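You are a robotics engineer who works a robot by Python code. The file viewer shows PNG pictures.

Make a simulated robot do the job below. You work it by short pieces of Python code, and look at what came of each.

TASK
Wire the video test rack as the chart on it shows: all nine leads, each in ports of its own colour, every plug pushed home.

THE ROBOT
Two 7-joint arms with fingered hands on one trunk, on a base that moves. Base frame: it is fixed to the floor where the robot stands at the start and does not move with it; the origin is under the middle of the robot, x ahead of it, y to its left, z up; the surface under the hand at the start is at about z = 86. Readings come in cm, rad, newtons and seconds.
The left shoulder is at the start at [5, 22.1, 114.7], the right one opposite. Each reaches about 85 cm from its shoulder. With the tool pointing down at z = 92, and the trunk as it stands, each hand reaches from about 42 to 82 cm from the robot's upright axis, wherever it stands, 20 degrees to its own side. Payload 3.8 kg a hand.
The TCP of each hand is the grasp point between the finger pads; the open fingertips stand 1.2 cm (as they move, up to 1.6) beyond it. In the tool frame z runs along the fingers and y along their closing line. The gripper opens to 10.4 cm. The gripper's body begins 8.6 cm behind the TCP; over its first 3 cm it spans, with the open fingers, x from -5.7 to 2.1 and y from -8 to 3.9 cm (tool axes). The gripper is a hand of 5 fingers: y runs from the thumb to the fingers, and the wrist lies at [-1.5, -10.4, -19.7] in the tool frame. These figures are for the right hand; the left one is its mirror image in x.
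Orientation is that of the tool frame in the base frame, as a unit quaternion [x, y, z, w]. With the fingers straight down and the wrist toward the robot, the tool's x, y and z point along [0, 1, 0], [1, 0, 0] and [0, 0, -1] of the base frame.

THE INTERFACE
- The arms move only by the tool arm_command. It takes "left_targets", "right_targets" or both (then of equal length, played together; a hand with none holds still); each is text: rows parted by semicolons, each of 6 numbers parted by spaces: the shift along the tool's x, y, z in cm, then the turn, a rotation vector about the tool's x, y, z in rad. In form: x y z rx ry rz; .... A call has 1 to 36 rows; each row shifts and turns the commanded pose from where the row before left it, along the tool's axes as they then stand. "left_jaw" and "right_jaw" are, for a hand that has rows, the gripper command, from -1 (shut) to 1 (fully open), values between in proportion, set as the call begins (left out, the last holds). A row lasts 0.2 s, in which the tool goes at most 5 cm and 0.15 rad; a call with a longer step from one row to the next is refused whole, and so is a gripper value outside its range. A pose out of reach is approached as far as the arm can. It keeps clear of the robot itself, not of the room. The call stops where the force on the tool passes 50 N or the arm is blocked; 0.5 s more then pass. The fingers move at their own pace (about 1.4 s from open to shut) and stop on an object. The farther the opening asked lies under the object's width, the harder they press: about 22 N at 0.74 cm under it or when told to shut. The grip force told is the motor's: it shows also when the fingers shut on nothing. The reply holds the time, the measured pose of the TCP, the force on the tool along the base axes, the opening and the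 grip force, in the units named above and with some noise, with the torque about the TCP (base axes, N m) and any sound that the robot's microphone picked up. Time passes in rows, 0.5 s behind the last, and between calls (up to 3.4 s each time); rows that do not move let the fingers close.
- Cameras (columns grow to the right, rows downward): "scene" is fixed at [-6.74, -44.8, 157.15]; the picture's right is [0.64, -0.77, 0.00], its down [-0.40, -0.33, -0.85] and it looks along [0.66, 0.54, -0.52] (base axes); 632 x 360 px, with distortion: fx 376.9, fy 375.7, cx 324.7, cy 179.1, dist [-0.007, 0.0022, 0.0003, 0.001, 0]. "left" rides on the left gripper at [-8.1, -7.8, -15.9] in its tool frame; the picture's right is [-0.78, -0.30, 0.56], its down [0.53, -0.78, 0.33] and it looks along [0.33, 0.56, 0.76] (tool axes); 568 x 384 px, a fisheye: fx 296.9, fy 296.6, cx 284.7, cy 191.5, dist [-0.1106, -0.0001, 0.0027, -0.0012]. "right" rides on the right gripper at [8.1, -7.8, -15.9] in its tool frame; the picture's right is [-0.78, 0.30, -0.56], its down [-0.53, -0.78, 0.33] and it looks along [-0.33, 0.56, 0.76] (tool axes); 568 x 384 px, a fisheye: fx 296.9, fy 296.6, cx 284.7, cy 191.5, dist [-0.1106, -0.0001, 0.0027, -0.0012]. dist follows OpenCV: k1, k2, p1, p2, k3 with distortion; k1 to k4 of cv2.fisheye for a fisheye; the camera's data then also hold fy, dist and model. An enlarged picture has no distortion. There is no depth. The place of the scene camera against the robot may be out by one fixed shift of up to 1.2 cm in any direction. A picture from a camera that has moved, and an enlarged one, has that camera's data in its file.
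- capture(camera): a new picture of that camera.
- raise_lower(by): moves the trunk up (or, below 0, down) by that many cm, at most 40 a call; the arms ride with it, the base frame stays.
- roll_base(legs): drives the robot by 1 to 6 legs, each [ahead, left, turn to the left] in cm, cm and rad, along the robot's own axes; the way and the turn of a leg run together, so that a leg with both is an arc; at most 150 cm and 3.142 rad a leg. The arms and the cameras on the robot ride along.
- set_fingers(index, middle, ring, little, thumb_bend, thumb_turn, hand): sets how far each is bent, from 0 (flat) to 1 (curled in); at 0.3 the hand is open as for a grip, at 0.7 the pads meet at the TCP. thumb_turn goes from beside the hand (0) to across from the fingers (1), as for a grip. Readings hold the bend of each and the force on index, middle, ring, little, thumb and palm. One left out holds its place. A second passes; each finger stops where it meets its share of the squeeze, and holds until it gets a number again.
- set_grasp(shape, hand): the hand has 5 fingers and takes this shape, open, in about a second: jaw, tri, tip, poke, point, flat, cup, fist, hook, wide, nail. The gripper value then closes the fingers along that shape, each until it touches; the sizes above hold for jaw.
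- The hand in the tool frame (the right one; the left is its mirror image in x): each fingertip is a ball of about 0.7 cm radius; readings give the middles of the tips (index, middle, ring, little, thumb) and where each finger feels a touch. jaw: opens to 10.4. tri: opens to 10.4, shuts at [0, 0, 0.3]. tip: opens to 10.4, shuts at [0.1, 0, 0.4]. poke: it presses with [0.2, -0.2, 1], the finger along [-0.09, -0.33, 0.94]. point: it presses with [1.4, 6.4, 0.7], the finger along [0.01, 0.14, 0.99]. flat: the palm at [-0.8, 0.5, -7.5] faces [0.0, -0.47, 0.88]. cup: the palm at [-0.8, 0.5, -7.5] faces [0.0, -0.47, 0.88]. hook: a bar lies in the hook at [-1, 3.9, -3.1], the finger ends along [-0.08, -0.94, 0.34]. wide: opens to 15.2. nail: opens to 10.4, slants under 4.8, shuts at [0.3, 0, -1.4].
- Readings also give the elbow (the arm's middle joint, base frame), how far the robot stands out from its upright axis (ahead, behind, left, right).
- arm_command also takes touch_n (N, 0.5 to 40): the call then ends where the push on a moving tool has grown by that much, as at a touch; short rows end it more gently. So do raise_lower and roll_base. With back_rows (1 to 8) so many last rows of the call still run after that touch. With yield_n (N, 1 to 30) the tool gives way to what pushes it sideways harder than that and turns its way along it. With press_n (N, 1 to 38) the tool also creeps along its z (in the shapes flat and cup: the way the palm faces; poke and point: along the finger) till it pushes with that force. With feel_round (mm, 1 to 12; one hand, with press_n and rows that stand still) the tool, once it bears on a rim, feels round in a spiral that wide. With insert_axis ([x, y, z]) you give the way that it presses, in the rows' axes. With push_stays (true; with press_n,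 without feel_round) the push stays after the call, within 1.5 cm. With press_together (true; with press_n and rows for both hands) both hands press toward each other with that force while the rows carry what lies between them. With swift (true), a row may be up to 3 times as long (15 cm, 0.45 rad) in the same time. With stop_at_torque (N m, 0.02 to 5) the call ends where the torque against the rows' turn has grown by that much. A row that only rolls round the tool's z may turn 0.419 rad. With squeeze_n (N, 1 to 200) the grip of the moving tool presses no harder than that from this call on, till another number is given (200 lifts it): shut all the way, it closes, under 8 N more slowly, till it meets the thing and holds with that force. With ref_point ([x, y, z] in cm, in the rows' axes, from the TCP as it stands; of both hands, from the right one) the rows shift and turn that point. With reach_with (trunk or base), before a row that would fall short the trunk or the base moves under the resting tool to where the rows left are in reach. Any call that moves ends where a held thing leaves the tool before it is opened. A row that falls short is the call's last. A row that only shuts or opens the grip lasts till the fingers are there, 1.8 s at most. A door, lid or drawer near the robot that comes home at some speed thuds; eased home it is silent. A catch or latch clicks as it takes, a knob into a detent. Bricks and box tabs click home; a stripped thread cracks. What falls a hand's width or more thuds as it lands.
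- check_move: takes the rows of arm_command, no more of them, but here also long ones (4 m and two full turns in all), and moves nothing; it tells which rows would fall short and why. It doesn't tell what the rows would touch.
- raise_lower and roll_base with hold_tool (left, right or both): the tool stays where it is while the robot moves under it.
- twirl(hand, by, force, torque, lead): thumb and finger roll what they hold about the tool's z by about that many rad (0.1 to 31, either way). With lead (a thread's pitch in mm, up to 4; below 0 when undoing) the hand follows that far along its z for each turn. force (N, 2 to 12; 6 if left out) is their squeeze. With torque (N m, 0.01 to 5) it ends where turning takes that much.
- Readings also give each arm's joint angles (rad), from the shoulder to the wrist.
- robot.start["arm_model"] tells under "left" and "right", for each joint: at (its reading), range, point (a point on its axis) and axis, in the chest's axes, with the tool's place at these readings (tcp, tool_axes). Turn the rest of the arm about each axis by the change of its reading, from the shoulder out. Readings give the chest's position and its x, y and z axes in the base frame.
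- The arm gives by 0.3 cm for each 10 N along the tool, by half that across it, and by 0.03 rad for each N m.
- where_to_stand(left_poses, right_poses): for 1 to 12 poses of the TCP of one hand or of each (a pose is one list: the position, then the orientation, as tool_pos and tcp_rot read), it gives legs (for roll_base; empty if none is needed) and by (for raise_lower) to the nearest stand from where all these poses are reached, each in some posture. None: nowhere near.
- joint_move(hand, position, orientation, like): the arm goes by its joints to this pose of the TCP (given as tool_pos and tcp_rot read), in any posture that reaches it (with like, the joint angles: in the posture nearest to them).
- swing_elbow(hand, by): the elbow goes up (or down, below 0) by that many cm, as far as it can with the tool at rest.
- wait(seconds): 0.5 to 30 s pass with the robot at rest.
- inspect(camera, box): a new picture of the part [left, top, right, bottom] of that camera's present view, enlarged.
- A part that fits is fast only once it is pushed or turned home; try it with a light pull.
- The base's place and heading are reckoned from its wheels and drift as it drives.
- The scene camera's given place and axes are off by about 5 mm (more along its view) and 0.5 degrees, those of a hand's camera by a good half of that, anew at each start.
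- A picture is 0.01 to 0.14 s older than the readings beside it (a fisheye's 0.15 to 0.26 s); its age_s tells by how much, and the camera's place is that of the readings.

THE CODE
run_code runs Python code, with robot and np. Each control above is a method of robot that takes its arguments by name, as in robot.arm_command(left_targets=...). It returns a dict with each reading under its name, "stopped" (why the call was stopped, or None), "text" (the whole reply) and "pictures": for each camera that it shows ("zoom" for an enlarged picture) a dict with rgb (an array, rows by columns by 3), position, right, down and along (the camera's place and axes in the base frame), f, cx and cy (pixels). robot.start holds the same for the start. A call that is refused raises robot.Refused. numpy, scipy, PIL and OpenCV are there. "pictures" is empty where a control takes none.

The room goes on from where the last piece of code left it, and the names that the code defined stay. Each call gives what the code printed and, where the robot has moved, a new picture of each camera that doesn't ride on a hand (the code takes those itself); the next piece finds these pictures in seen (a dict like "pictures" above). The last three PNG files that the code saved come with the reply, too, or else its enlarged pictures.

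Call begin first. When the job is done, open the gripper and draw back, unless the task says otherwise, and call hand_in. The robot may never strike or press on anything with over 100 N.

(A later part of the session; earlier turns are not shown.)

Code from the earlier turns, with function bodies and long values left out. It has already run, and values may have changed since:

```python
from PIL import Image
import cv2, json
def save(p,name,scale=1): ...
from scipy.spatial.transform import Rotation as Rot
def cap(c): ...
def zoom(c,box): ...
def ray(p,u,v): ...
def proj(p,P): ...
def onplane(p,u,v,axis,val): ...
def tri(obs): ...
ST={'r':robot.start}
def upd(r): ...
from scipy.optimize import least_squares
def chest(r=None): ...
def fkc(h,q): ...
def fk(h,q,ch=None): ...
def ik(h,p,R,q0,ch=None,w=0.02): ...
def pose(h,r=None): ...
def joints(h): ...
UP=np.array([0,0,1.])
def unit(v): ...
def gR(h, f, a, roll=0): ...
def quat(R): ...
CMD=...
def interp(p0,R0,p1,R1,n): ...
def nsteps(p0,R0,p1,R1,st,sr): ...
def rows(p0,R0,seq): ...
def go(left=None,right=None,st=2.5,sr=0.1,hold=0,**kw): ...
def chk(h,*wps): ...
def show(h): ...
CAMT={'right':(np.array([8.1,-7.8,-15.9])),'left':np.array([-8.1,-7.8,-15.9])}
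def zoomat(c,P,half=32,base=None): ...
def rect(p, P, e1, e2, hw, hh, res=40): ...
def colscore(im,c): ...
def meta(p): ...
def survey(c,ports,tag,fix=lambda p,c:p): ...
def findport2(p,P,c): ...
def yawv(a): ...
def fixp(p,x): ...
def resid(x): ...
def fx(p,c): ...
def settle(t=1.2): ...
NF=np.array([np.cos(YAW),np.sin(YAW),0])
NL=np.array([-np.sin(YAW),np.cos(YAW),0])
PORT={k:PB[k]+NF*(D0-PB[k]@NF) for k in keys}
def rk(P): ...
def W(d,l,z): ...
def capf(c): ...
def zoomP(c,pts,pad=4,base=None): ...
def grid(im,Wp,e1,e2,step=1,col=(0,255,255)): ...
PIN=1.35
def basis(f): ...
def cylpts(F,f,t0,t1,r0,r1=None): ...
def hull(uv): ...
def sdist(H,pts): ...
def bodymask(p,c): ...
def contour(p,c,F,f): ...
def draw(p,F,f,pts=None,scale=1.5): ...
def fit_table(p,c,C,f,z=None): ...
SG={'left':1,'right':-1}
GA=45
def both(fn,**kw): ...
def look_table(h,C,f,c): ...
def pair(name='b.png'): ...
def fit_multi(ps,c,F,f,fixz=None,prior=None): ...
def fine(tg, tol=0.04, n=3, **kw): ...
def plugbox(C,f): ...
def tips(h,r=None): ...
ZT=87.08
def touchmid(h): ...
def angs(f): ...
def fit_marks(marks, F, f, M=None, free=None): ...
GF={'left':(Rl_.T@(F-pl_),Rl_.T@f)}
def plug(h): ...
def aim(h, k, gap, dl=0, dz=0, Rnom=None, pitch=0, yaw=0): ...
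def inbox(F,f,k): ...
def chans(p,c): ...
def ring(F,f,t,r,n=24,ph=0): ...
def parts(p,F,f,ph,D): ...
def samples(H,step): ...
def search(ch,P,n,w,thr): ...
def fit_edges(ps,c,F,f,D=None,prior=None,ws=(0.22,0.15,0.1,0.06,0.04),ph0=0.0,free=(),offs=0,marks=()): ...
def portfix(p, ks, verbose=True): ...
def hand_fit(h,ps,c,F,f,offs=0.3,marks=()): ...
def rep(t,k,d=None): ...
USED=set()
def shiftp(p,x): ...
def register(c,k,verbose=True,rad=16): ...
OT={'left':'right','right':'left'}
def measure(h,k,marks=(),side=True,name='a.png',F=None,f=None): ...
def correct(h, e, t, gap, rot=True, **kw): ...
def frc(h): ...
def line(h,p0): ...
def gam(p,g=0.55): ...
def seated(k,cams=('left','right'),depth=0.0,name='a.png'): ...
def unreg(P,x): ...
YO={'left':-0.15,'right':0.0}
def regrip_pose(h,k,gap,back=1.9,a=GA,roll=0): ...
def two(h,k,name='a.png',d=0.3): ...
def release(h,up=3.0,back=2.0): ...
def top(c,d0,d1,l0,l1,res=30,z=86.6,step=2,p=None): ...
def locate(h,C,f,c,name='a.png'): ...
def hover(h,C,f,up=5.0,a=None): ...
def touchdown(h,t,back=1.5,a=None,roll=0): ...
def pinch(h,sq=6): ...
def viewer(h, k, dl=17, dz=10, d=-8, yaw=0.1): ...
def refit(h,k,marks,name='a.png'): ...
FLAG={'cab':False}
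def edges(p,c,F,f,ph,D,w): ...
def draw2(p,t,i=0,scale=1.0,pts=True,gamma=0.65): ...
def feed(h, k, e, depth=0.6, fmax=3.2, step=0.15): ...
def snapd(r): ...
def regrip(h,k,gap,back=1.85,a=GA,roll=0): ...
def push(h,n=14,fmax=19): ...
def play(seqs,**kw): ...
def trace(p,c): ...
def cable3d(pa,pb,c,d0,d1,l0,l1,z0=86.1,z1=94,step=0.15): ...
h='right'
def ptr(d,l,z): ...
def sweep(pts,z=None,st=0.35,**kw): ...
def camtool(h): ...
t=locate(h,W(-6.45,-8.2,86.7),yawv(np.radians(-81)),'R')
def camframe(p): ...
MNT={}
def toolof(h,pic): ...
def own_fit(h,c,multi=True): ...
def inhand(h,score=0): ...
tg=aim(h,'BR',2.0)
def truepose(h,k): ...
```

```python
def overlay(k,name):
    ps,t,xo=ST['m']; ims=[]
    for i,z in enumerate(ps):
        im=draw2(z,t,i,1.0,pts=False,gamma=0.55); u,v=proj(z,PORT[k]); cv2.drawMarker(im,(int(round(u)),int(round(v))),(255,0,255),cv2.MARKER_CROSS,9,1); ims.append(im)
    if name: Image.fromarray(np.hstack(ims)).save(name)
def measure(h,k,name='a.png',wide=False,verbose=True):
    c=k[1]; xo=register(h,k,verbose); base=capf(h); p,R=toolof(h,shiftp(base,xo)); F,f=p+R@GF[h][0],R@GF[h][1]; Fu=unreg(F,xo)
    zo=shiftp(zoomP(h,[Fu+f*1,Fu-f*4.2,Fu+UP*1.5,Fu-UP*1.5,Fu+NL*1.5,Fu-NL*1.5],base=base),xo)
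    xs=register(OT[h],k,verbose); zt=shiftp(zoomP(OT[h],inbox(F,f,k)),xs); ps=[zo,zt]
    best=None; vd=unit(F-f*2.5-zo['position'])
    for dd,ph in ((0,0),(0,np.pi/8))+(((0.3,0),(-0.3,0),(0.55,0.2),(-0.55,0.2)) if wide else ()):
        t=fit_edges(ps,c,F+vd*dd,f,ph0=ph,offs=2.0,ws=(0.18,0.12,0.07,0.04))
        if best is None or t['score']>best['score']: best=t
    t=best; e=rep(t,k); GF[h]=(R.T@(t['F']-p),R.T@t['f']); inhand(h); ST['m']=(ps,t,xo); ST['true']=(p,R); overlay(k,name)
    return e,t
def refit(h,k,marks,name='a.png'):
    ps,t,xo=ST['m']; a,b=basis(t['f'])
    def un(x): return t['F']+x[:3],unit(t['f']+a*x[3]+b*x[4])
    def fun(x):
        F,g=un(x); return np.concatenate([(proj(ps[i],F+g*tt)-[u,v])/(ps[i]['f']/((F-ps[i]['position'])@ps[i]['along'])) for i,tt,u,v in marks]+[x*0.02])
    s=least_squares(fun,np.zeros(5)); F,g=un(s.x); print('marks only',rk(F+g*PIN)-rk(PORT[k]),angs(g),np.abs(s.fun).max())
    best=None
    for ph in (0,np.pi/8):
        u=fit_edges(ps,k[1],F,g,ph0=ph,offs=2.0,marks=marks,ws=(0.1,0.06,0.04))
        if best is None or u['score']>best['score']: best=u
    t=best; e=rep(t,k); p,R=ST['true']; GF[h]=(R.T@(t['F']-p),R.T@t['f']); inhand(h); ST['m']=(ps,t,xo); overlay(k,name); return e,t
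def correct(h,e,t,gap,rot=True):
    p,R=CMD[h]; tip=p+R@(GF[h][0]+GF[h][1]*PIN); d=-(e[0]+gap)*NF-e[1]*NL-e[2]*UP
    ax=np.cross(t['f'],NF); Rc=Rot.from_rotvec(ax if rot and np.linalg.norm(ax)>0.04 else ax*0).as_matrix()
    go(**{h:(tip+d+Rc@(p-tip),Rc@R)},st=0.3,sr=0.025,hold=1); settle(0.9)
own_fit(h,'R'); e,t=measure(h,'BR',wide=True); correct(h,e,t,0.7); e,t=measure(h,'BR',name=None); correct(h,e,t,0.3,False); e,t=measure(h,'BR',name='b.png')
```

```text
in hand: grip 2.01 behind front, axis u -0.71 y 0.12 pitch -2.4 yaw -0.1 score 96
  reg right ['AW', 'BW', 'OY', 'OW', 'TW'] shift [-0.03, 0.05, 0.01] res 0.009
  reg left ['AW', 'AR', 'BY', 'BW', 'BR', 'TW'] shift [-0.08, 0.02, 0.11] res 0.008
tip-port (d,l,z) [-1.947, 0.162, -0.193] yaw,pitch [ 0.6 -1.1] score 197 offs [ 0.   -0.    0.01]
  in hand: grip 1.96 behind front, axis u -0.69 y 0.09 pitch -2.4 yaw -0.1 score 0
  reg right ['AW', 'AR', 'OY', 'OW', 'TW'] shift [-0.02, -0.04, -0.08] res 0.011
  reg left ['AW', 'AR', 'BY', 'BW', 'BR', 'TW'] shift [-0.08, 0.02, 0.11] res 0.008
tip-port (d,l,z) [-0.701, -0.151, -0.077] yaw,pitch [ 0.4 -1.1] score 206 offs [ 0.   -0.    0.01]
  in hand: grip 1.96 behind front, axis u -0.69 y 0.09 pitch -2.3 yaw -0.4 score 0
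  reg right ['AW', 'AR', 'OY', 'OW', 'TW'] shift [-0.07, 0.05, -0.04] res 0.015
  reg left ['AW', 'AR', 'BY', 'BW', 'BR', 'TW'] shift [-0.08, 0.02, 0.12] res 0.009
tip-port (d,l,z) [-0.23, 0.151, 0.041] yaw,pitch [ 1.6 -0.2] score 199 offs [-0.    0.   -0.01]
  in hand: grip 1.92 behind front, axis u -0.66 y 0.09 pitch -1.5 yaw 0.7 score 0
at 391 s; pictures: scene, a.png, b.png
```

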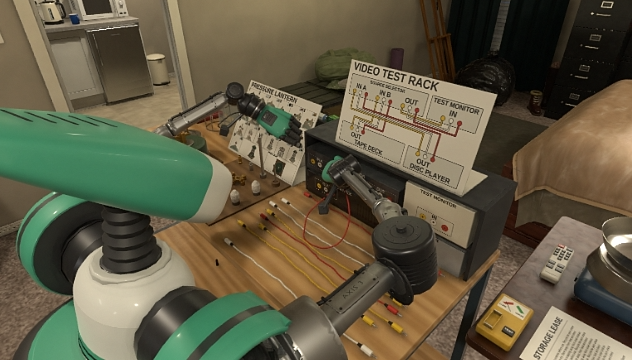

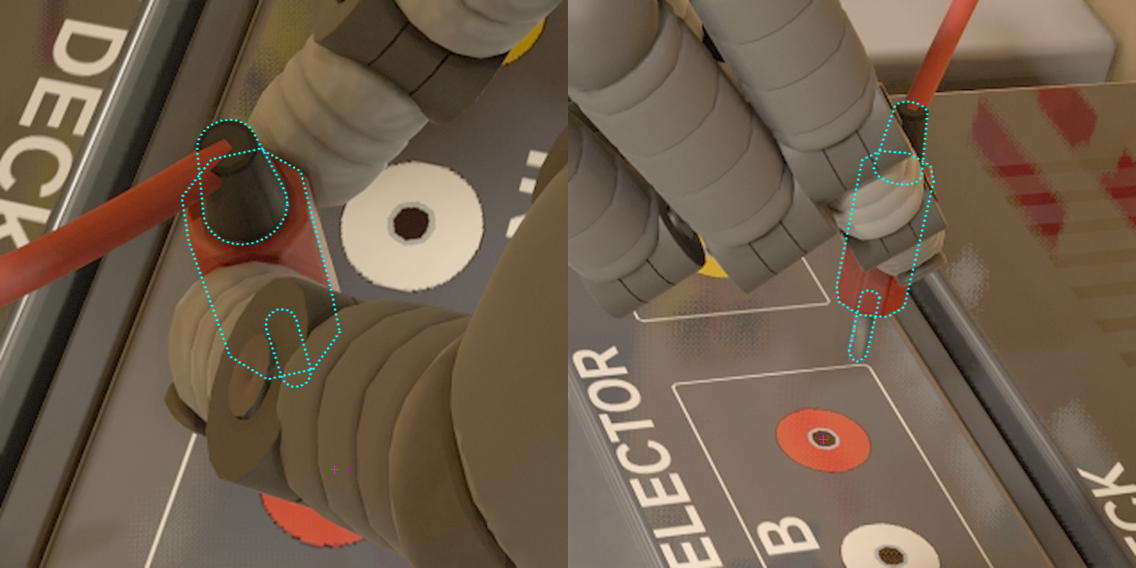

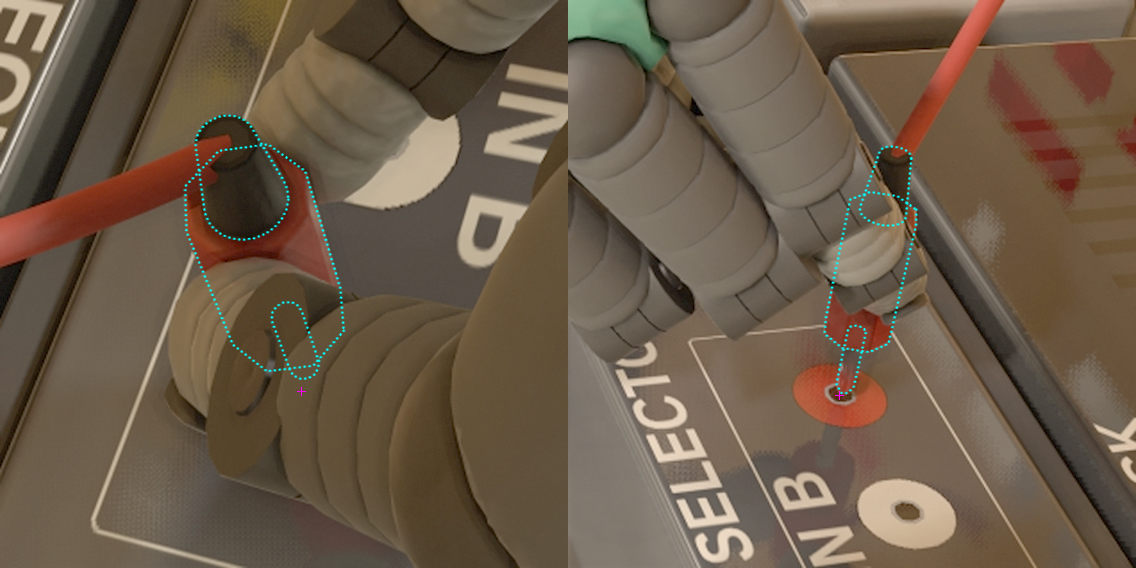

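```python
def feed(h,e,fmax=4.6,dmax=1.15):
    d=e[0]; o0=ST['r'][h+'_opening']; lat=-(e[1]*NL+e[2]*UP)*0.6
    for i in range(12):
        F=frc(h); step=0.3 if (i==0 and d<-0.15) or (d>0 and F[0]>-1.2 and d<0.3) else 0.17
        r=go(**{h:(CMD[h][0]+NF*step+lat+(NL*F[1]+UP*F[2])*0.02*(d>0.2),None)},st=0.08,hold=2); lat=lat*0; d+=step; F=frc(h)
        print('  cmd depth %.2f'%d,'F',F,r[h+'_finger forces'][0],r[h+'_finger forces'][4],r[h+'_opening'],'SNAP' if snapd(r) else '')
        if r['stopped'] or F[0]<-fmax or d>dmax or F[2]>2.5 or (d<0.36 and F[0]<-2.5): break
    settle(0.6)
feed(h,e); e,t=measure(h,'BR',verbose=False)
```

```text
cmd depth 0.07 F [ 0.1 -0.3 -0.2] 3.3 3.5 0.75 
  cmd depth 0.37 F [-1.5  0.5  0.6] 3.4 3.7 0.75 
  cmd depth 0.54 F [-2.6  0.2  0. ] 8.3 7.7 0.67 
  cmd depth 0.71 F [-3.6  0.7 -0. ] 8.5 8.0 0.7 
  cmd depth 0.88 F [-4.4  0.5  0.4] 8.2 8.4 0.7 
  cmd depth 1.05 F [-4.3  0.3  0. ] 8.5 8.0 0.7 
  cmd depth 1.22 F [-6.4  0.3  0.4] 8.4 8.6 0.71 
tip-port (d,l,z) [0.763, -0.043, -0.027] yaw,pitch [-1.7 -2.6] score 217 offs [-0.    0.   -0.01]
  in hand: grip 1.73 behind front, axis u -0.75 y 0.07 pitch -3.7 yaw -2.6 score 0
at 401 s; pictures: scene, a.png
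```

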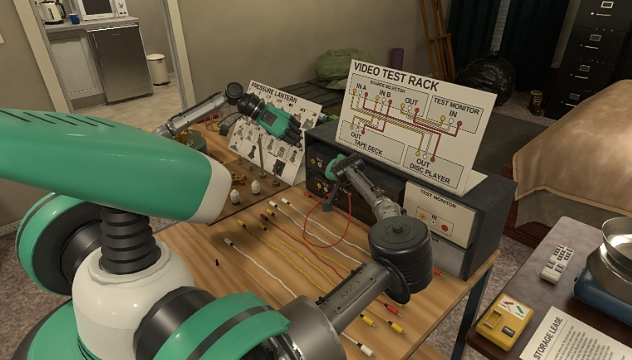

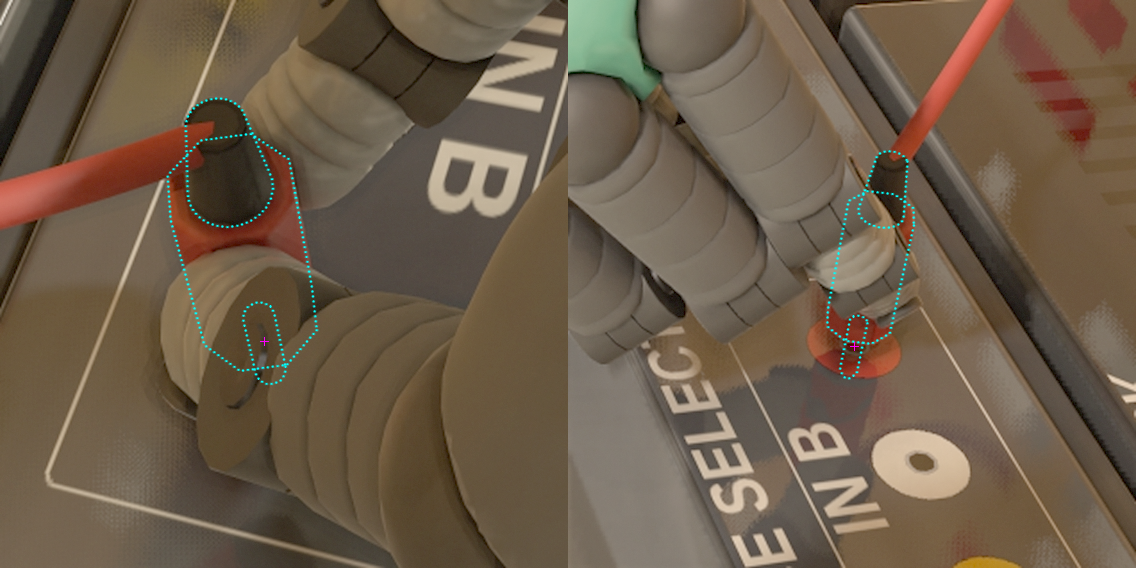

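```python
UO={'left':-0.45,'right':-0.38}; YO={'left':-0.16,'right':0.09}
def regrip(h,k,t,back=1.8,name='a.png'):
    F=frc(h); go(**{h:(CMD[h][0]+NF*F[0]*0.045,None)},st=0.15,hold=1)
    go(**{h:(None,None),h+'_jaw':-0.67},squeeze_n=200,hold=3); settle(0.7)
    xo=register(h,k,False); base=capf(h); p,R=toolof(h,shiftp(base,xo)); GF[h]=(R.T@(t['F']-p),R.T@t['f'])
    e,t=measure(h,k,name=name,verbose=False)
    if np.abs(angs(t['f'])).max()>7 or e[0]<0.6: print('plug not firm'); return None
    for i in range(2):
        p,R=ST['true'] if i==0 else truepose(h,k); u=R@np.array([SG[h]*0.707,0,-0.707]); f0=R@np.array([SG[h]*0.707,0,0.707])
        d=t['F']-t['f']*back-f0*0.27-u*UO[h]-R[:,1]*YO[h]-p; print('  shift',np.round([d@NF,d@NL,d[2]],2))
        if np.linalg.norm(d)<0.13: break
        go(**{h:(CMD[h][0]+d*(1 if i==0 else 0.7),None)},st=0.2,hold=1); settle(0.7)
    go(**{h:(None,None),h+'_jaw':-1},squeeze_n=7,hold=6)
    r=go(**{h:(None,None),h+'_jaw':-1},squeeze_n=17,hold=3); print('  grip',r[h+'_finger forces'][0],r[h+'_finger forces'][4],r[h+'_opening'],frc(h))
    return t
USED.add('BR')
t2=regrip(h,'BR',t)
if t2 is not None:
    ok=push(h); print(ok); two(h,'BR','b.png',0.2)
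```

```text
tip-port (d,l,z) [0.781, -0.027, -0.034] yaw,pitch [-0.1 -1.5] score 230 offs [ 0.   -0.    0.01]
  in hand: grip 1.83 behind front, axis u -0.76 y 0.08 pitch -2.7 yaw -0.9 score 0
  shift [ 0.04 -0.   -0.38]
  shift [-0.1  -0.09  0.03]
  grip 16.7 16.1 0.46 [0.8 0.3 0. ]
  moved [ 0.04 -0.02  0.02] F [-2.4  1.6  0.1] 17.9 16.3 0.47 
  moved [0.14 0.13 0.12] F [-5.3  1.3 -0.2] 18.1 16.8 0.47 
  moved [0.19 0.31 0.1 ] F [-8.5  0.1  0.1] 17.3 17.2 0.49 
  moved [0.29 0.26 0.14] F [-11.1  -0.2   0.5] 17.4 17.9 0.49 
  moved [0.33 0.26 0.19] F [-12.3  -0.6  -0.1] 17.5 18.5 0.44 
  moved [0.59 0.11 0.11] F [-12.   -0.6  -0.2] 18.1 18.9 0.46 SNAP
  moved [0.62 0.09 0.06] F [-12.2  -0.3   0.4] 18.8 19.4 0.46 
  moved [0.64 0.12 0.06] F [-14.2  -1.2   0.2] 18.9 20.5 0.5 
True
at 419 s; pictures: scene, a.png, b.png
```

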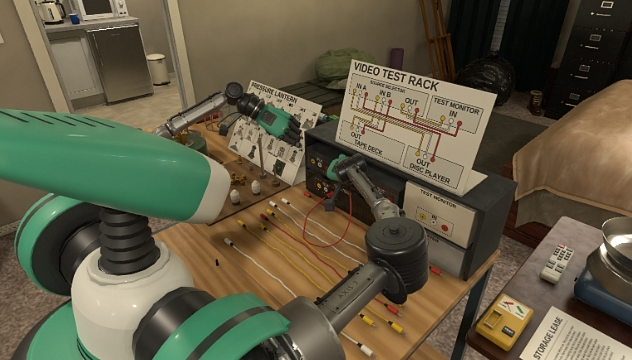

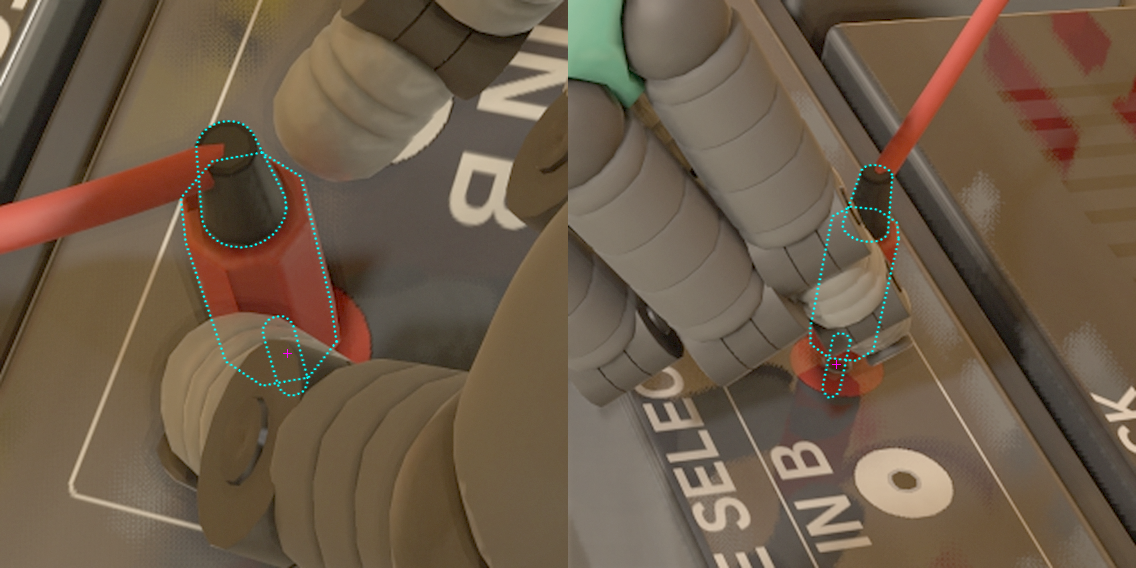

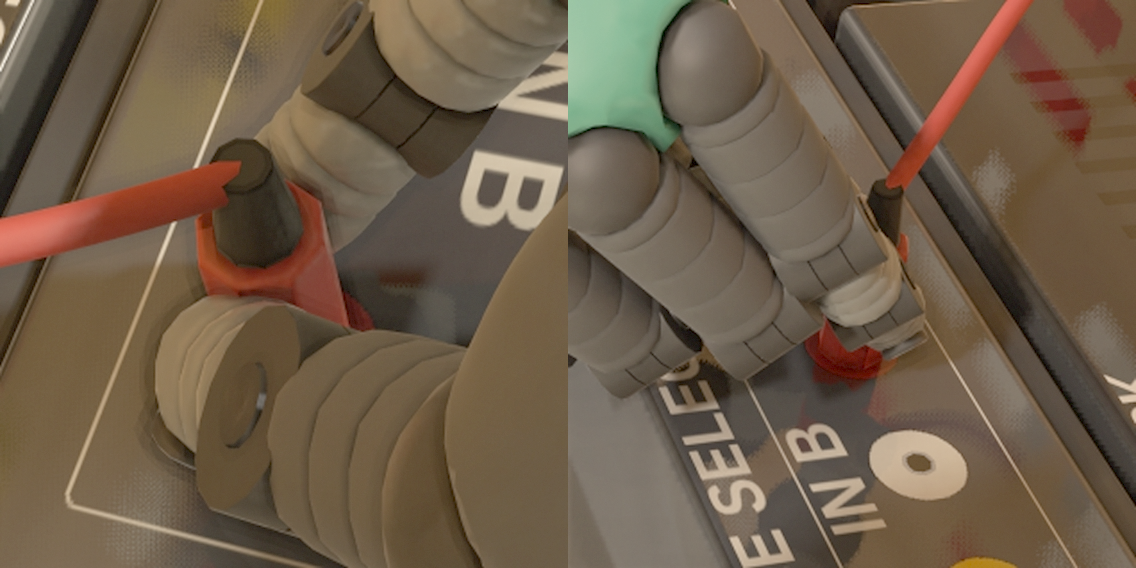

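```python
r=go(right=(CMD[h][0]+NF*0.15,None),st=0.08,hold=2); print(frc(h))
def release(h,up=3.0,back=2.0):
    F=frc(h); R=CMD[h][1]
    go(**{h:(CMD[h][0]+NF*F[0]*0.042,None)},st=0.2,hold=1); F=frc(h)
    go(**{h:(None,None),h+'_jaw':-0.67},squeeze_n=200,hold=3); print('released',F,frc(h),ST['r'][h+'_opening'])
    u=unit(np.cross(NF,R[:,1])); u=u if u[2]>0 else -u
    go(**{h:(CMD[h][0]+u*up*0.6-NF*back*0.3,None)},st=0.6)
    go(**{h:(CMD[h][0]+u*up*0.4-NF*back*0.7,None)},st=1.0); settle()
def seated(k,cams=('left','right'),name='a.png'):
    F=PORT[k]; f=NF; ps=[]
    for c in cams:
        x=register(c,k,False); ps.append(shiftp(zoomP(c,[F+f*.5,F-f*4.4,F+UP*1.5,F-UP*1.5,F+NL*1.5,F-NL*1.5]),x))
    def prior(Fx,g):
        P=Fx+g*((PORT[k]-Fx)@NF/(g@NF))-PORT[k]; return np.array([P@NL,P[2]])*1.5
    best=None
    for d0 in (0,0.15,-0.15,0.35,0.6):
        t=fit_edges(ps,k[1],F-NF*d0,f,prior=prior,offs=1.5,ws=(0.2,0.12,0.07,0.04))
        if best is None or t['score']>best['score']: best=t
    t=best; print(k,'SEAT gap (d,l,z)',np.round(rk(t['F'])-rk(PORT[k]),2).tolist(),angs(t['f']),round(t['score']))
    if name: Image.fromarray(np.hstack([draw2(z,t,i,0.8,pts=False,gamma=0.55) for i,z in enumerate(ps)])).save(name)
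    return t
release(h); t=seated('BR')
go(right=(W(-12,4,106),gR('right',yawv(0),35)),left=(W(-12,30,104),gR('left',yawv(0.8),35)),hold=1); settle()
Image.fromarray(top('left',-30,1,4,44,24,p=capf('left'))).save('b.png')
```

```text
[-16.5  -0.9   0. ]
released [-6.3 -0.  -1. ] [-0.3 -0.2 -0. ] 1.58
BR SEAT gap (d,l,z) [-0.02, 0.01, -0.01] [0.7 0.2] 307
at 432 s; pictures: scene, a.png, b.png
```

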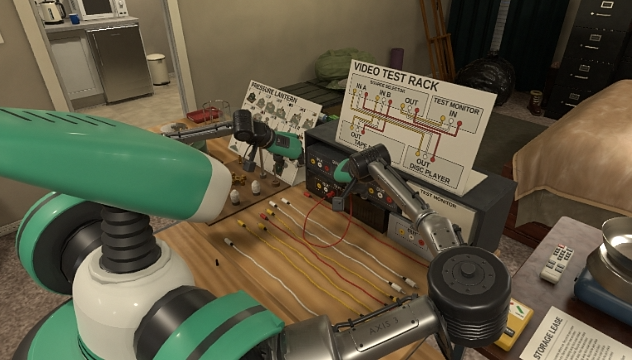

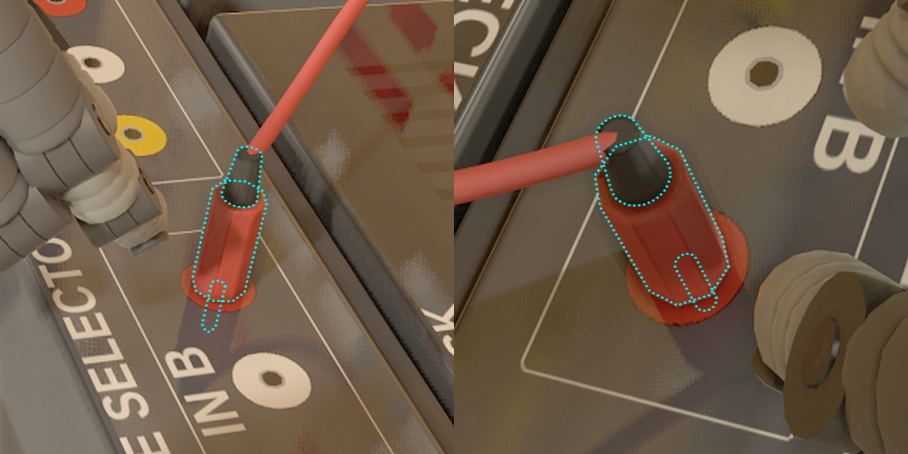

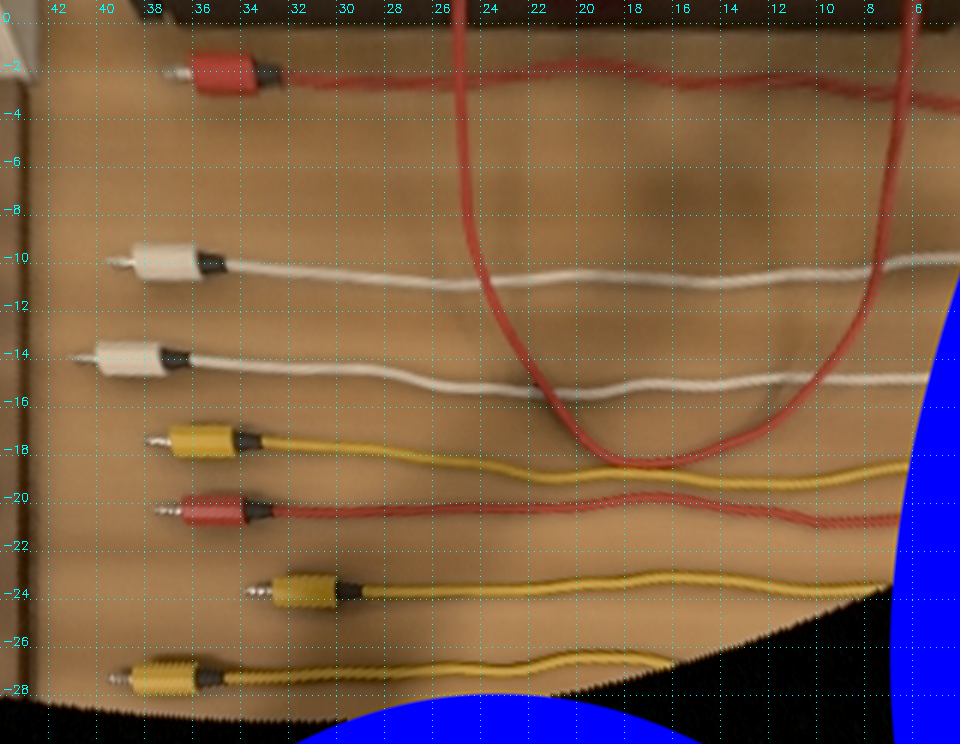

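```python
def touchdown(h,t,back=1.5,a=None,roll=0):
    f=unit(np.r_[t['f'][:2],0]); R=gR(h,f,a or GA,roll); P=t['F']-f*(back+0.27); P[2]=ZT+0.8
    go(**{h:(P+UP*1.2,R),h+'_jaw':-0.62},st=1.0); go(**{h:(P,R)},st=0.4,hold=3)
    e=P-pose(h)[0]; e[2]=0
    if np.linalg.norm(e)>0.22: go(**{h:(CMD[h][0]+e*0.6,None)},st=0.3,hold=2)
    r=go(**{h:(CMD[h][0]-UP*1.4,None)},st=0.1,touch_n=1.8)
    p=pose(h)[0]; print(h,'down: z %.2f'%p[2],'off',np.round(rk(p)-rk(P),2)[:2],frc(h))
def pick(h,C,f,c,back=None,lift=3.0):
    FLAG['cab']=(h=='left'); back=back or {'left':1.55,'right':1.35}[h]
    go(**{h:hover(h,C,f),h+'_jaw':-0.62},st=1.5,hold=1,squeeze_n=200); settle()
    t=locate(h,C,f,c)
    if t['score']<110 or np.linalg.norm((t['C']-C)[:2])>1.5:
        print('unsure'); Image.fromarray(ST['loc_'+h]).save('a.png'); return None
    touchdown(h,t,back); pinch(h)
    r=go(**{h:(None,None),h+'_jaw':-1},squeeze_n=9,hold=3)
    r=go(**{h:(CMD[h][0]+UP*lift,None)},st=0.5); settle(0.8); r=ST['r']; print('lifted',r[h+'_opening'],r[h+'_finger forces'][0],r[h+'_finger forces'][4])
    GF[h]=(np.array([SG[h]*0.9,YO[h],1.75]),np.array([SG[h]*0.707,0,0.707]))
    own_fit(h,c); Image.fromarray(np.hstack([ST['loc_'+h],ST['own']])).save('a.png'); return t
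h='left'
go(right=viewer('left','TW',dl=19,dz=14,d=-10))
t=pick(h,W(-14.1,38.4,86.7),NL,'W')
```

```text
left plug at [-13.91  38.41  86.55] yaw 90.0 score 147
STOPPED: stopped in row 8 (left hand): the force on the tool changed by as much as was asked; the commanded po
left down: z 87.04 off [-0.08  0.2 ] [1.2 0.  0.4]
left pinch open 0.59 ff 8.7 5.5 F [0.6 0.3 2.2] z 87.22 [[-0.09, 0.96, 0.35], [-0.06, -1.19, 0.32]] [[-0.17, 0.75, 0.8], [-0.11, -0.61, 0.41]]
lifted 0.56 4.5 4.5
  in hand: grip 0.71 behind front, axis u -0.47 y -0.26 pitch 0.8 yaw -0.1 score 133
at 447 s; pictures: scene, a.png
```

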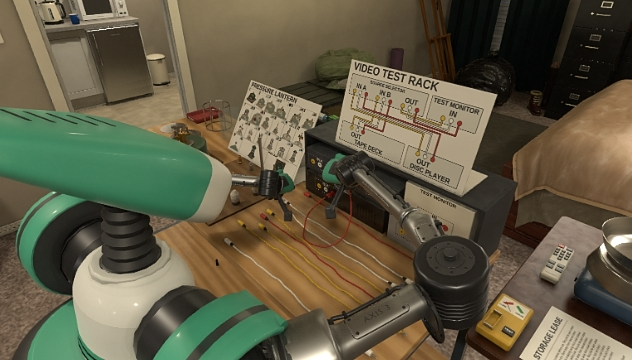

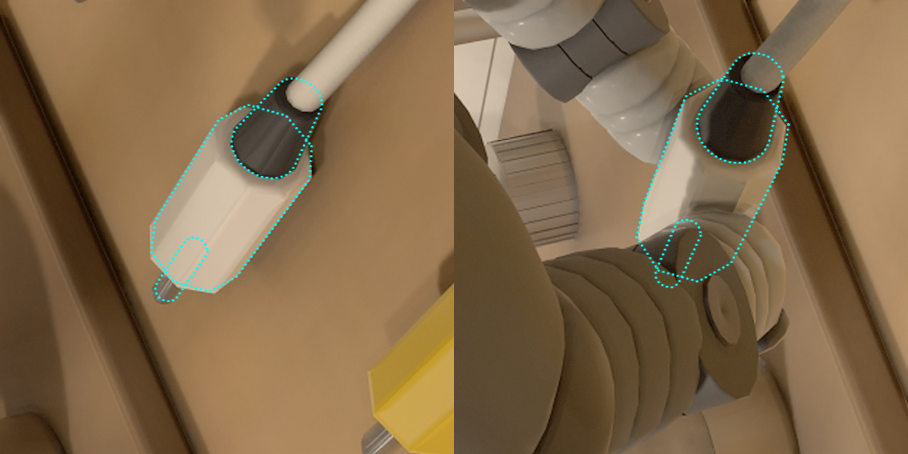

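```python
def approach(h,k,gap=1.9,vw=None):
    tg=aim(h,k,gap); go(**{h:tg,OT[h]:vw or viewer(h,k)},st=1.2,sr=0.07,hold=1); settle(); r=ST['r']; print('at port',r[h+'_opening'],r[h+'_finger forces'][0],r[h+'_finger forces'][4],frc(h))
go(left=(W(-13,35,93),gR(h,yawv(1.2),GA)),st=1.2)
go(left=(W(-9,29,93),gR(h,NF,GA)),st=1.2,sr=0.08)
approach(h,'TW'); own_fit(h,'W'); e,t=measure(h,'TW',wide=True); pair()
```

```text
at port 0.59 4.1 4.2 [-0.2 -0.  -0.1]
  in hand: grip 0.72 behind front, axis u -0.52 y -0.26 pitch 2.9 yaw -0.7 score 140
  reg left ['AY', 'AW', 'TY'] shift [-0.09, 0.19, 0.0] res 0.003
  reg right ['AW', 'TW'] shift [-0.12, -0.01, 0.0] res 0.002
tip-port (d,l,z) [-1.384, -0.024, -0.072] yaw,pitch [0.7 2.6] score 288 offs [-0.   -0.   -0.01]
  in hand: grip 1.18 behind front, axis u -0.70 y -0.05 pitch 3.6 yaw -0.9 score 0
at 455 s; pictures: scene, a.png, b.png
```

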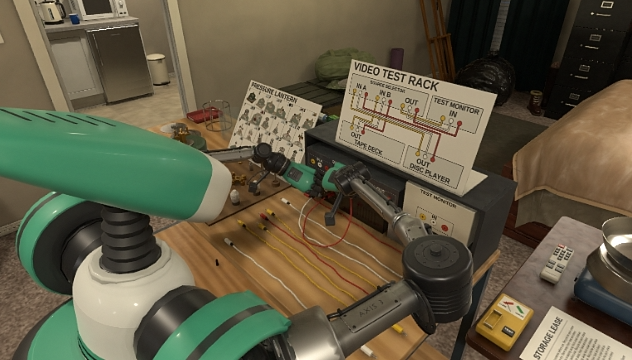

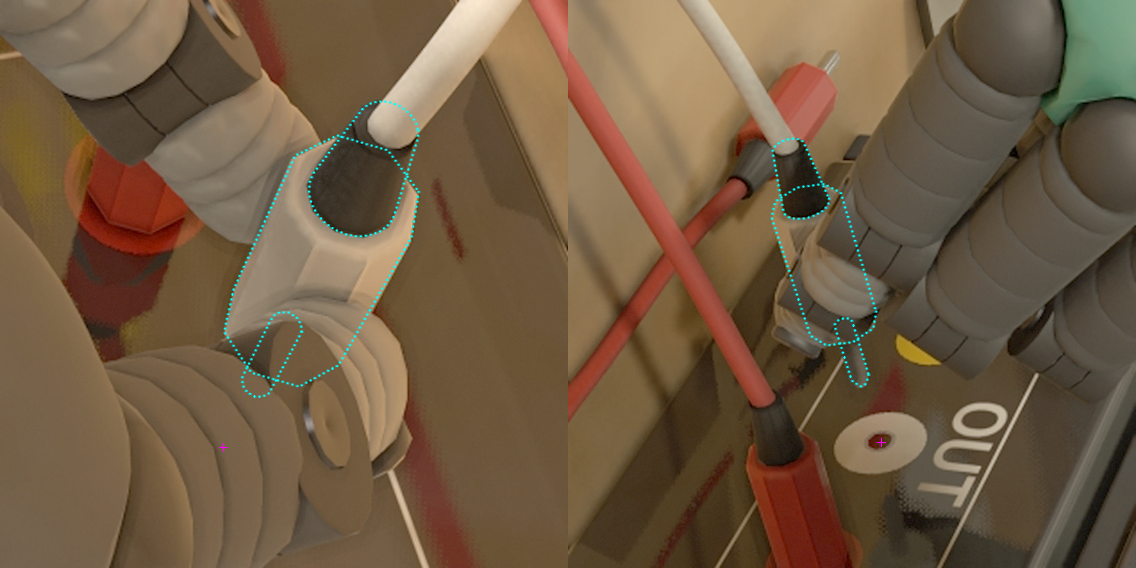

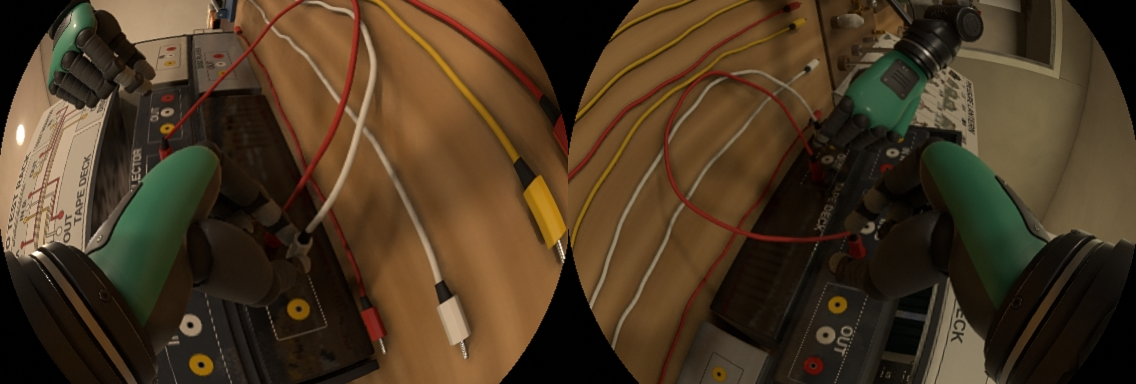

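```python
YO={'left':-0.05,'right':0.09}; YD={'left':0.05,'right':0.17}
def own_fit(h,c,multi=True):
    base=capf(h); p,R=toolof(h,base); F,f=p+R@GF[h][0],R@GF[h][1]
    z=zoomP(h,[F+f*1,F-f*4.2,F+UP*1.7,F-UP*1.7,F+R[:,1]*1.5,F-R[:,1]*1.5],base=base); y=R[:,1]
    tt=np.array(ST['r'][h+'_fingertips']); M=p+R@((tt[0]+tt[4])/2)*1+y*(YD[h]); M=M+y*0.5*(YO[h]-(M-p)@y)
    def prior(Fx,g):
        d=M-Fx; d=d-(d@g)*g; return np.array([(d@y)*4,(g@y)*0.7])
    f0=R@np.array([SG[h]*0.707,0,0.707]); u0=R@np.array([SG[h]*0.707,0,-0.707]); best=None
    starts=[(F,f)]+([(p+u0*(-0.6)+y*YO[h]+f0*(0.25+df)+g*1.5,g) for pit in (-0.15,0.0,0.15,0.35) for df in (-0.2,0.4) for g in [unit(f0+u0*pit)]] if multi else [])
    for Fi,fi in starts:
        t=fit_edges([z],c,Fi,fi,prior=prior,ws=(0.25,0.15,0.08,0.04))
        if best is None or t['score']>best['score']: best=t
    t=best; GF[h]=(R.T@(t['F']-p),R.T@t['f']); ST['own']=draw2(z,t,0,0.8,pts=False,gamma=0.55); inhand(h,t['score']); return t
def correct(h,e,t,gap,rot=True,gain=1.0):
    p,R=CMD[h]; tip=p+R@(GF[h][0]+GF[h][1]*PIN); d=-(e[0]+gap)*NF-(e[1]*NL+e[2]*UP)*gain
    ax=np.cross(t['f'],NF); Rc=Rot.from_rotvec(ax if rot and np.linalg.norm(ax)>0.045 else ax*0).as_matrix()
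    go(**{h:(tip+d+Rc@(p-tip),Rc@R)},st=0.3,sr=0.025,hold=1); settle(0.9)
def align(h,k,e,t):
    correct(h,e,t,0.7); e,t=measure(h,k,verbose=False)
    for i in range(3):
        if t['score']<120 or np.hypot(e[1],e[2])>0.6: print('doubt'); return None
        correct(h,e,t,0.3,False,0.7); e,t=measure(h,k,verbose=False)
        if np.hypot(e[1],e[2])<0.14 and t['score']>=120: return e,t
    return (e,t) if np.hypot(e[1],e[2])<0.2 else None
def finish(h,k,e,t):
    feed(h,e); e,t=measure(h,k,verbose=False)
    if e[0]<0.62 or np.hypot(e[1],e[2])>0.25: print('not deep enough'); return False
    USED.add(k); return finish2(h,k,t)
def finish2(h,k,t):
    t=regrip(h,k,t)
    if t is None: return False
    ok=push(h)
    if not ok: two(h,k,'a.png',0.2); print('no snap'); return False
    for i in range(2):
        if frc(h)[0]>-15: go(**{h:(CMD[h][0]+NF*0.15,None)},st=0.08,hold=2); print('  last',frc(h))
    release(h); seated(k); return True
def insert(h,k,e,t):
    a=align(h,k,e,t)
    return finish(h,k,*a) if a else False
print(insert(h,'TW',e,t))
```

```text
tip-port (d,l,z) [-0.58, -0.091, 0.001] yaw,pitch [-1.7  0.3] score 269 offs [0.02 0.   0.04]
  in hand: grip 1.28 behind front, axis u -0.76 y 0.00 pitch 3.6 yaw 1.0 score 0
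tip-port (d,l,z) [-0.297, -0.064, 0.001] yaw,pitch [-1.7  0.4] score 275 offs [0.02 0.   0.03]
  in hand: grip 1.28 behind front, axis u -0.77 y 0.01 pitch 3.8 yaw 0.6 score 0
  cmd depth 0.00 F [-0.3 -0.2  0.3] 4.1 4.5 0.48 
  cmd depth 0.30 F [-1.3  0.2 -0.2] 4.1 4.6 0.48 
  cmd depth 0.47 F [-1.5 -0.1 -0. ] 4.4 4.9 0.49 
  cmd depth 0.64 F [-2.8 -0.1  0.4] 8.5 8.8 0.42 
  cmd depth 0.81 F [-4.   0.3  0.2] 8.4 8.9 0.42 
  cmd depth 0.98 F [-2.9 -0.3  0.2] 8.5 8.8 0.42 
  cmd depth 1.15 F [-4.6  0.   0.4] 8.7 9.2 0.42 
tip-port (d,l,z) [0.697, -0.011, 0.009] yaw,pitch [-0.7  1.8] score 237 offs [0.04 0.   0.06]
  in hand: grip 1.06 behind front, axis u -0.78 y -0.06 pitch 5.0 yaw -0.5 score 0
tip-port (d,l,z) [0.594, 0.052, 0.073] yaw,pitch [0.2 1.8] score 270 offs [0.04 0.   0.06]
  in hand: grip 0.88 behind front, axis u -0.66 y -0.08 pitch 5.1 yaw -1.3 score 0
plug not firm
False
at 472 s; pictures: scene, a.png
```

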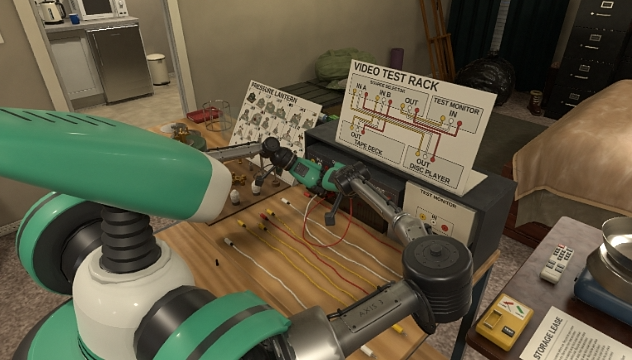

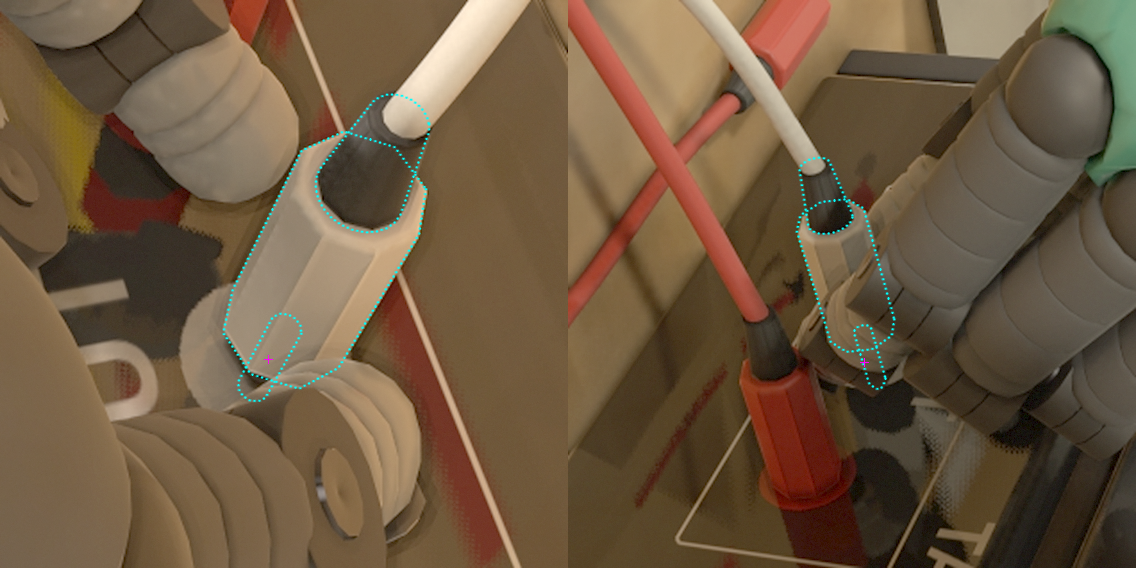

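```python
def regrip(h,k,t,back=1.8,name='a.png'):
    F=frc(h); go(**{h:(CMD[h][0]+NF*min(F[0],0)*0.04,None)},st=0.15,hold=1)
    go(**{h:(None,None),h+'_jaw':-0.69},squeeze_n=200,hold=3); settle(0.7)
    xo=register(h,k,False); base=capf(h); p,R=toolof(h,shiftp(base,xo)); GF[h]=(R.T@(t['F']-p),R.T@t['f'])
    e,t=measure(h,k,name=name,verbose=False)
    if np.abs(angs(t['f'])).max()>6 or e[0]<0.5 or t['score']<100: print('plug not firm'); return None
    for i in range(3):
        p,R=ST['true'] if i==0 else truepose(h,k); u=R@np.array([SG[h]*0.707,0,-0.707]); f0=R@np.array([SG[h]*0.707,0,0.707])
        d=t['F']-t['f']*back-f0*0.27-u*UO[h]-R[:,1]*YO[h]-p; print('  shift',np.round([d@NF,d@NL,d[2]],2))
        if np.linalg.norm(d)<0.15 or i==2: break
        go(**{h:(CMD[h][0]+d*(1 if i==0 else 0.7),None)},st=0.2,hold=1); settle(0.7)
    go(**{h:(None,None),h+'_jaw':-1},squeeze_n=7,hold=6)
    r=go(**{h:(None,None),h+'_jaw':-1},squeeze_n=17,hold=3); print('  grip',r[h+'_finger forces'][0],r[h+'_finger forces'][4],r[h+'_opening'],frc(h))
    return t
feed.__defaults__=(5.2,1.35)
print(finish2(h,'TW',ST['m'][1]))
```

```text
tip-port (d,l,z) [0.59, 0.053, 0.079] yaw,pitch [0.2 1.9] score 272 offs [0.04 0.01 0.07]
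  in hand: grip 0.87 behind front, axis u -0.66 y -0.08 pitch 5.2 yaw -1.4 score 0
  shift [-0.94  0.03 -0.24]
  shift [ 0.04 -0.03  0.04]
  grip 6.6 6.8 0.67 [0.8 0.5 0.5]
  moved [0.13 0.09 0.17] F [-3.9 -0.5  0.7] 15.3 15.6 0.75 
  moved [0.19 0.01 0.11] F [-6.6  0.3  0.3] 15.4 16.7 0.76 
  moved [ 0.24 -0.01  0.23] F [-9.2  0.2  1. ] 15.0 16.7 0.72 
  moved [ 0.42 -0.08  0.17] F [-11.    1.    0.8] 15.1 17.1 0.75 
  moved [0.48 0.08 0.28] F [-11.1   0.8   1.2] 17.0 17.3 0.8 
  moved [0.73 0.05 0.17] F [-10.8   1.8   2.2] 16.0 17.6 0.8 
  moved [0.92 0.09 0.27] F [-9.8  0.7  1. ] 15.8 17.2 0.8 SNAP
  moved [0.96 0.12 0.3 ] F [-12.5   1.1   1.1] 16.3 17.5 0.8 
  moved [1.09 0.06 0.42] F [-15.    2.1   0.4] 16.0 17.9 0.81 
released [-3.7  0.4  0.6] [-0.5 -0.1  0.2] 1.59
TW SEAT gap (d,l,z) [-0.12, 0.03, 0.05] [-0.4 -0.2] 300
True
at 496 s; pictures: scene, a.png
```

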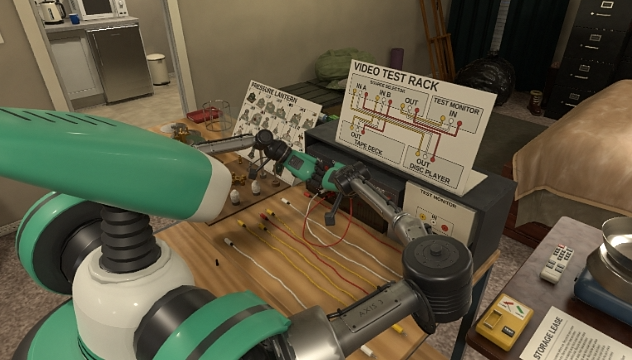

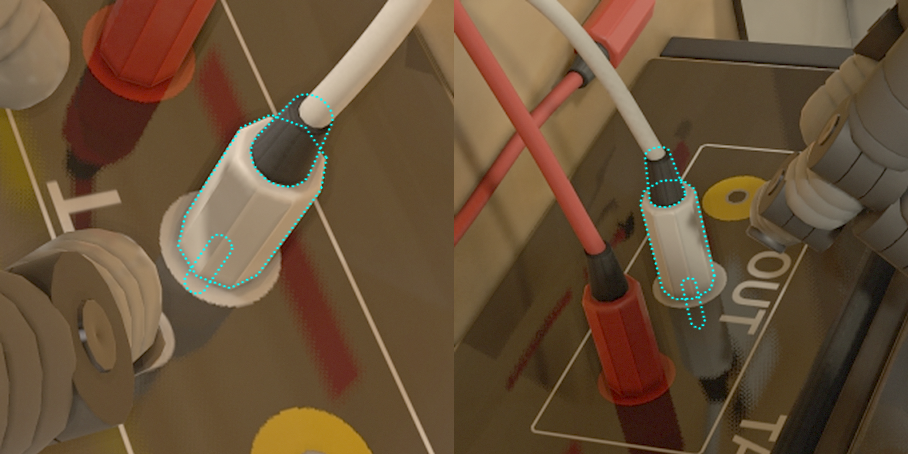

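```python
go(left=(W(-9,31,98),gR(h,yawv(0.3),GA)),right=viewer('left','TY',dl=21,dz=14,d=-10))
go(left=(W(-16,34,96),gR(h,NL,GA)))
t=pick(h,W(-17.5,35.5,86.7),NL,'Y',back=1.75)
if t is not None:
    go(left=(W(-15,35,93),gR(h,yawv(1.1),GA)),st=1.2)
    go(left=(W(-9,32,93),gR(h,NF,GA)),st=1.2,sr=0.08)
    approach(h,'TY'); own_fit(h,'Y'); e,t=measure(h,'TY',wide=True,name='b.png')
```

```text
left plug at [-17.42  35.44  86.55] yaw 90.0 score 182
STOPPED: stopped in row 12 (left hand): the force on the tool changed by as much as was asked; the commanded p
left down: z 87.13 off [0.12 0.07] [-0.1 -0.1  2.3]
left pinch open 0.79 ff 4.1 2.6 F [0.1 0.2 1.2] z 87.18 [[-0.12, 1.16, 0.37], [-0.02, -1.32, 0.36]] [[-0.18, 0.84, 0.71], [-0.17, -0.53, 0.39]]
lifted 0.9 3.9 3.9
  in hand: grip 1.55 behind front, axis u -0.59 y 0.04 pitch 1.5 yaw -1.0 score 116
at port 0.85 3.2 3.4 [0.1 0.1 0. ]
  in hand: grip 1.55 behind front, axis u -0.68 y 0.04 pitch 4.5 yaw -3.3 score 127
  reg left ['AY'] shift [0.01, 0.07, 0.04] res 0.000
  reg right ['AY', 'BW', 'TY'] shift [-0.22, -0.01, -0.14] res 0.006
tip-port (d,l,z) [-1.975, 0.146, -0.191] yaw,pitch [1.2 1.7] score 241 offs [-0.01 -0.   -0.02]
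  in hand: grip 1.53 behind front, axis u -0.71 y 0.06 pitch 3.5 yaw -2.0 score 0
at 521 s; pictures: scene, a.png, b.png
```

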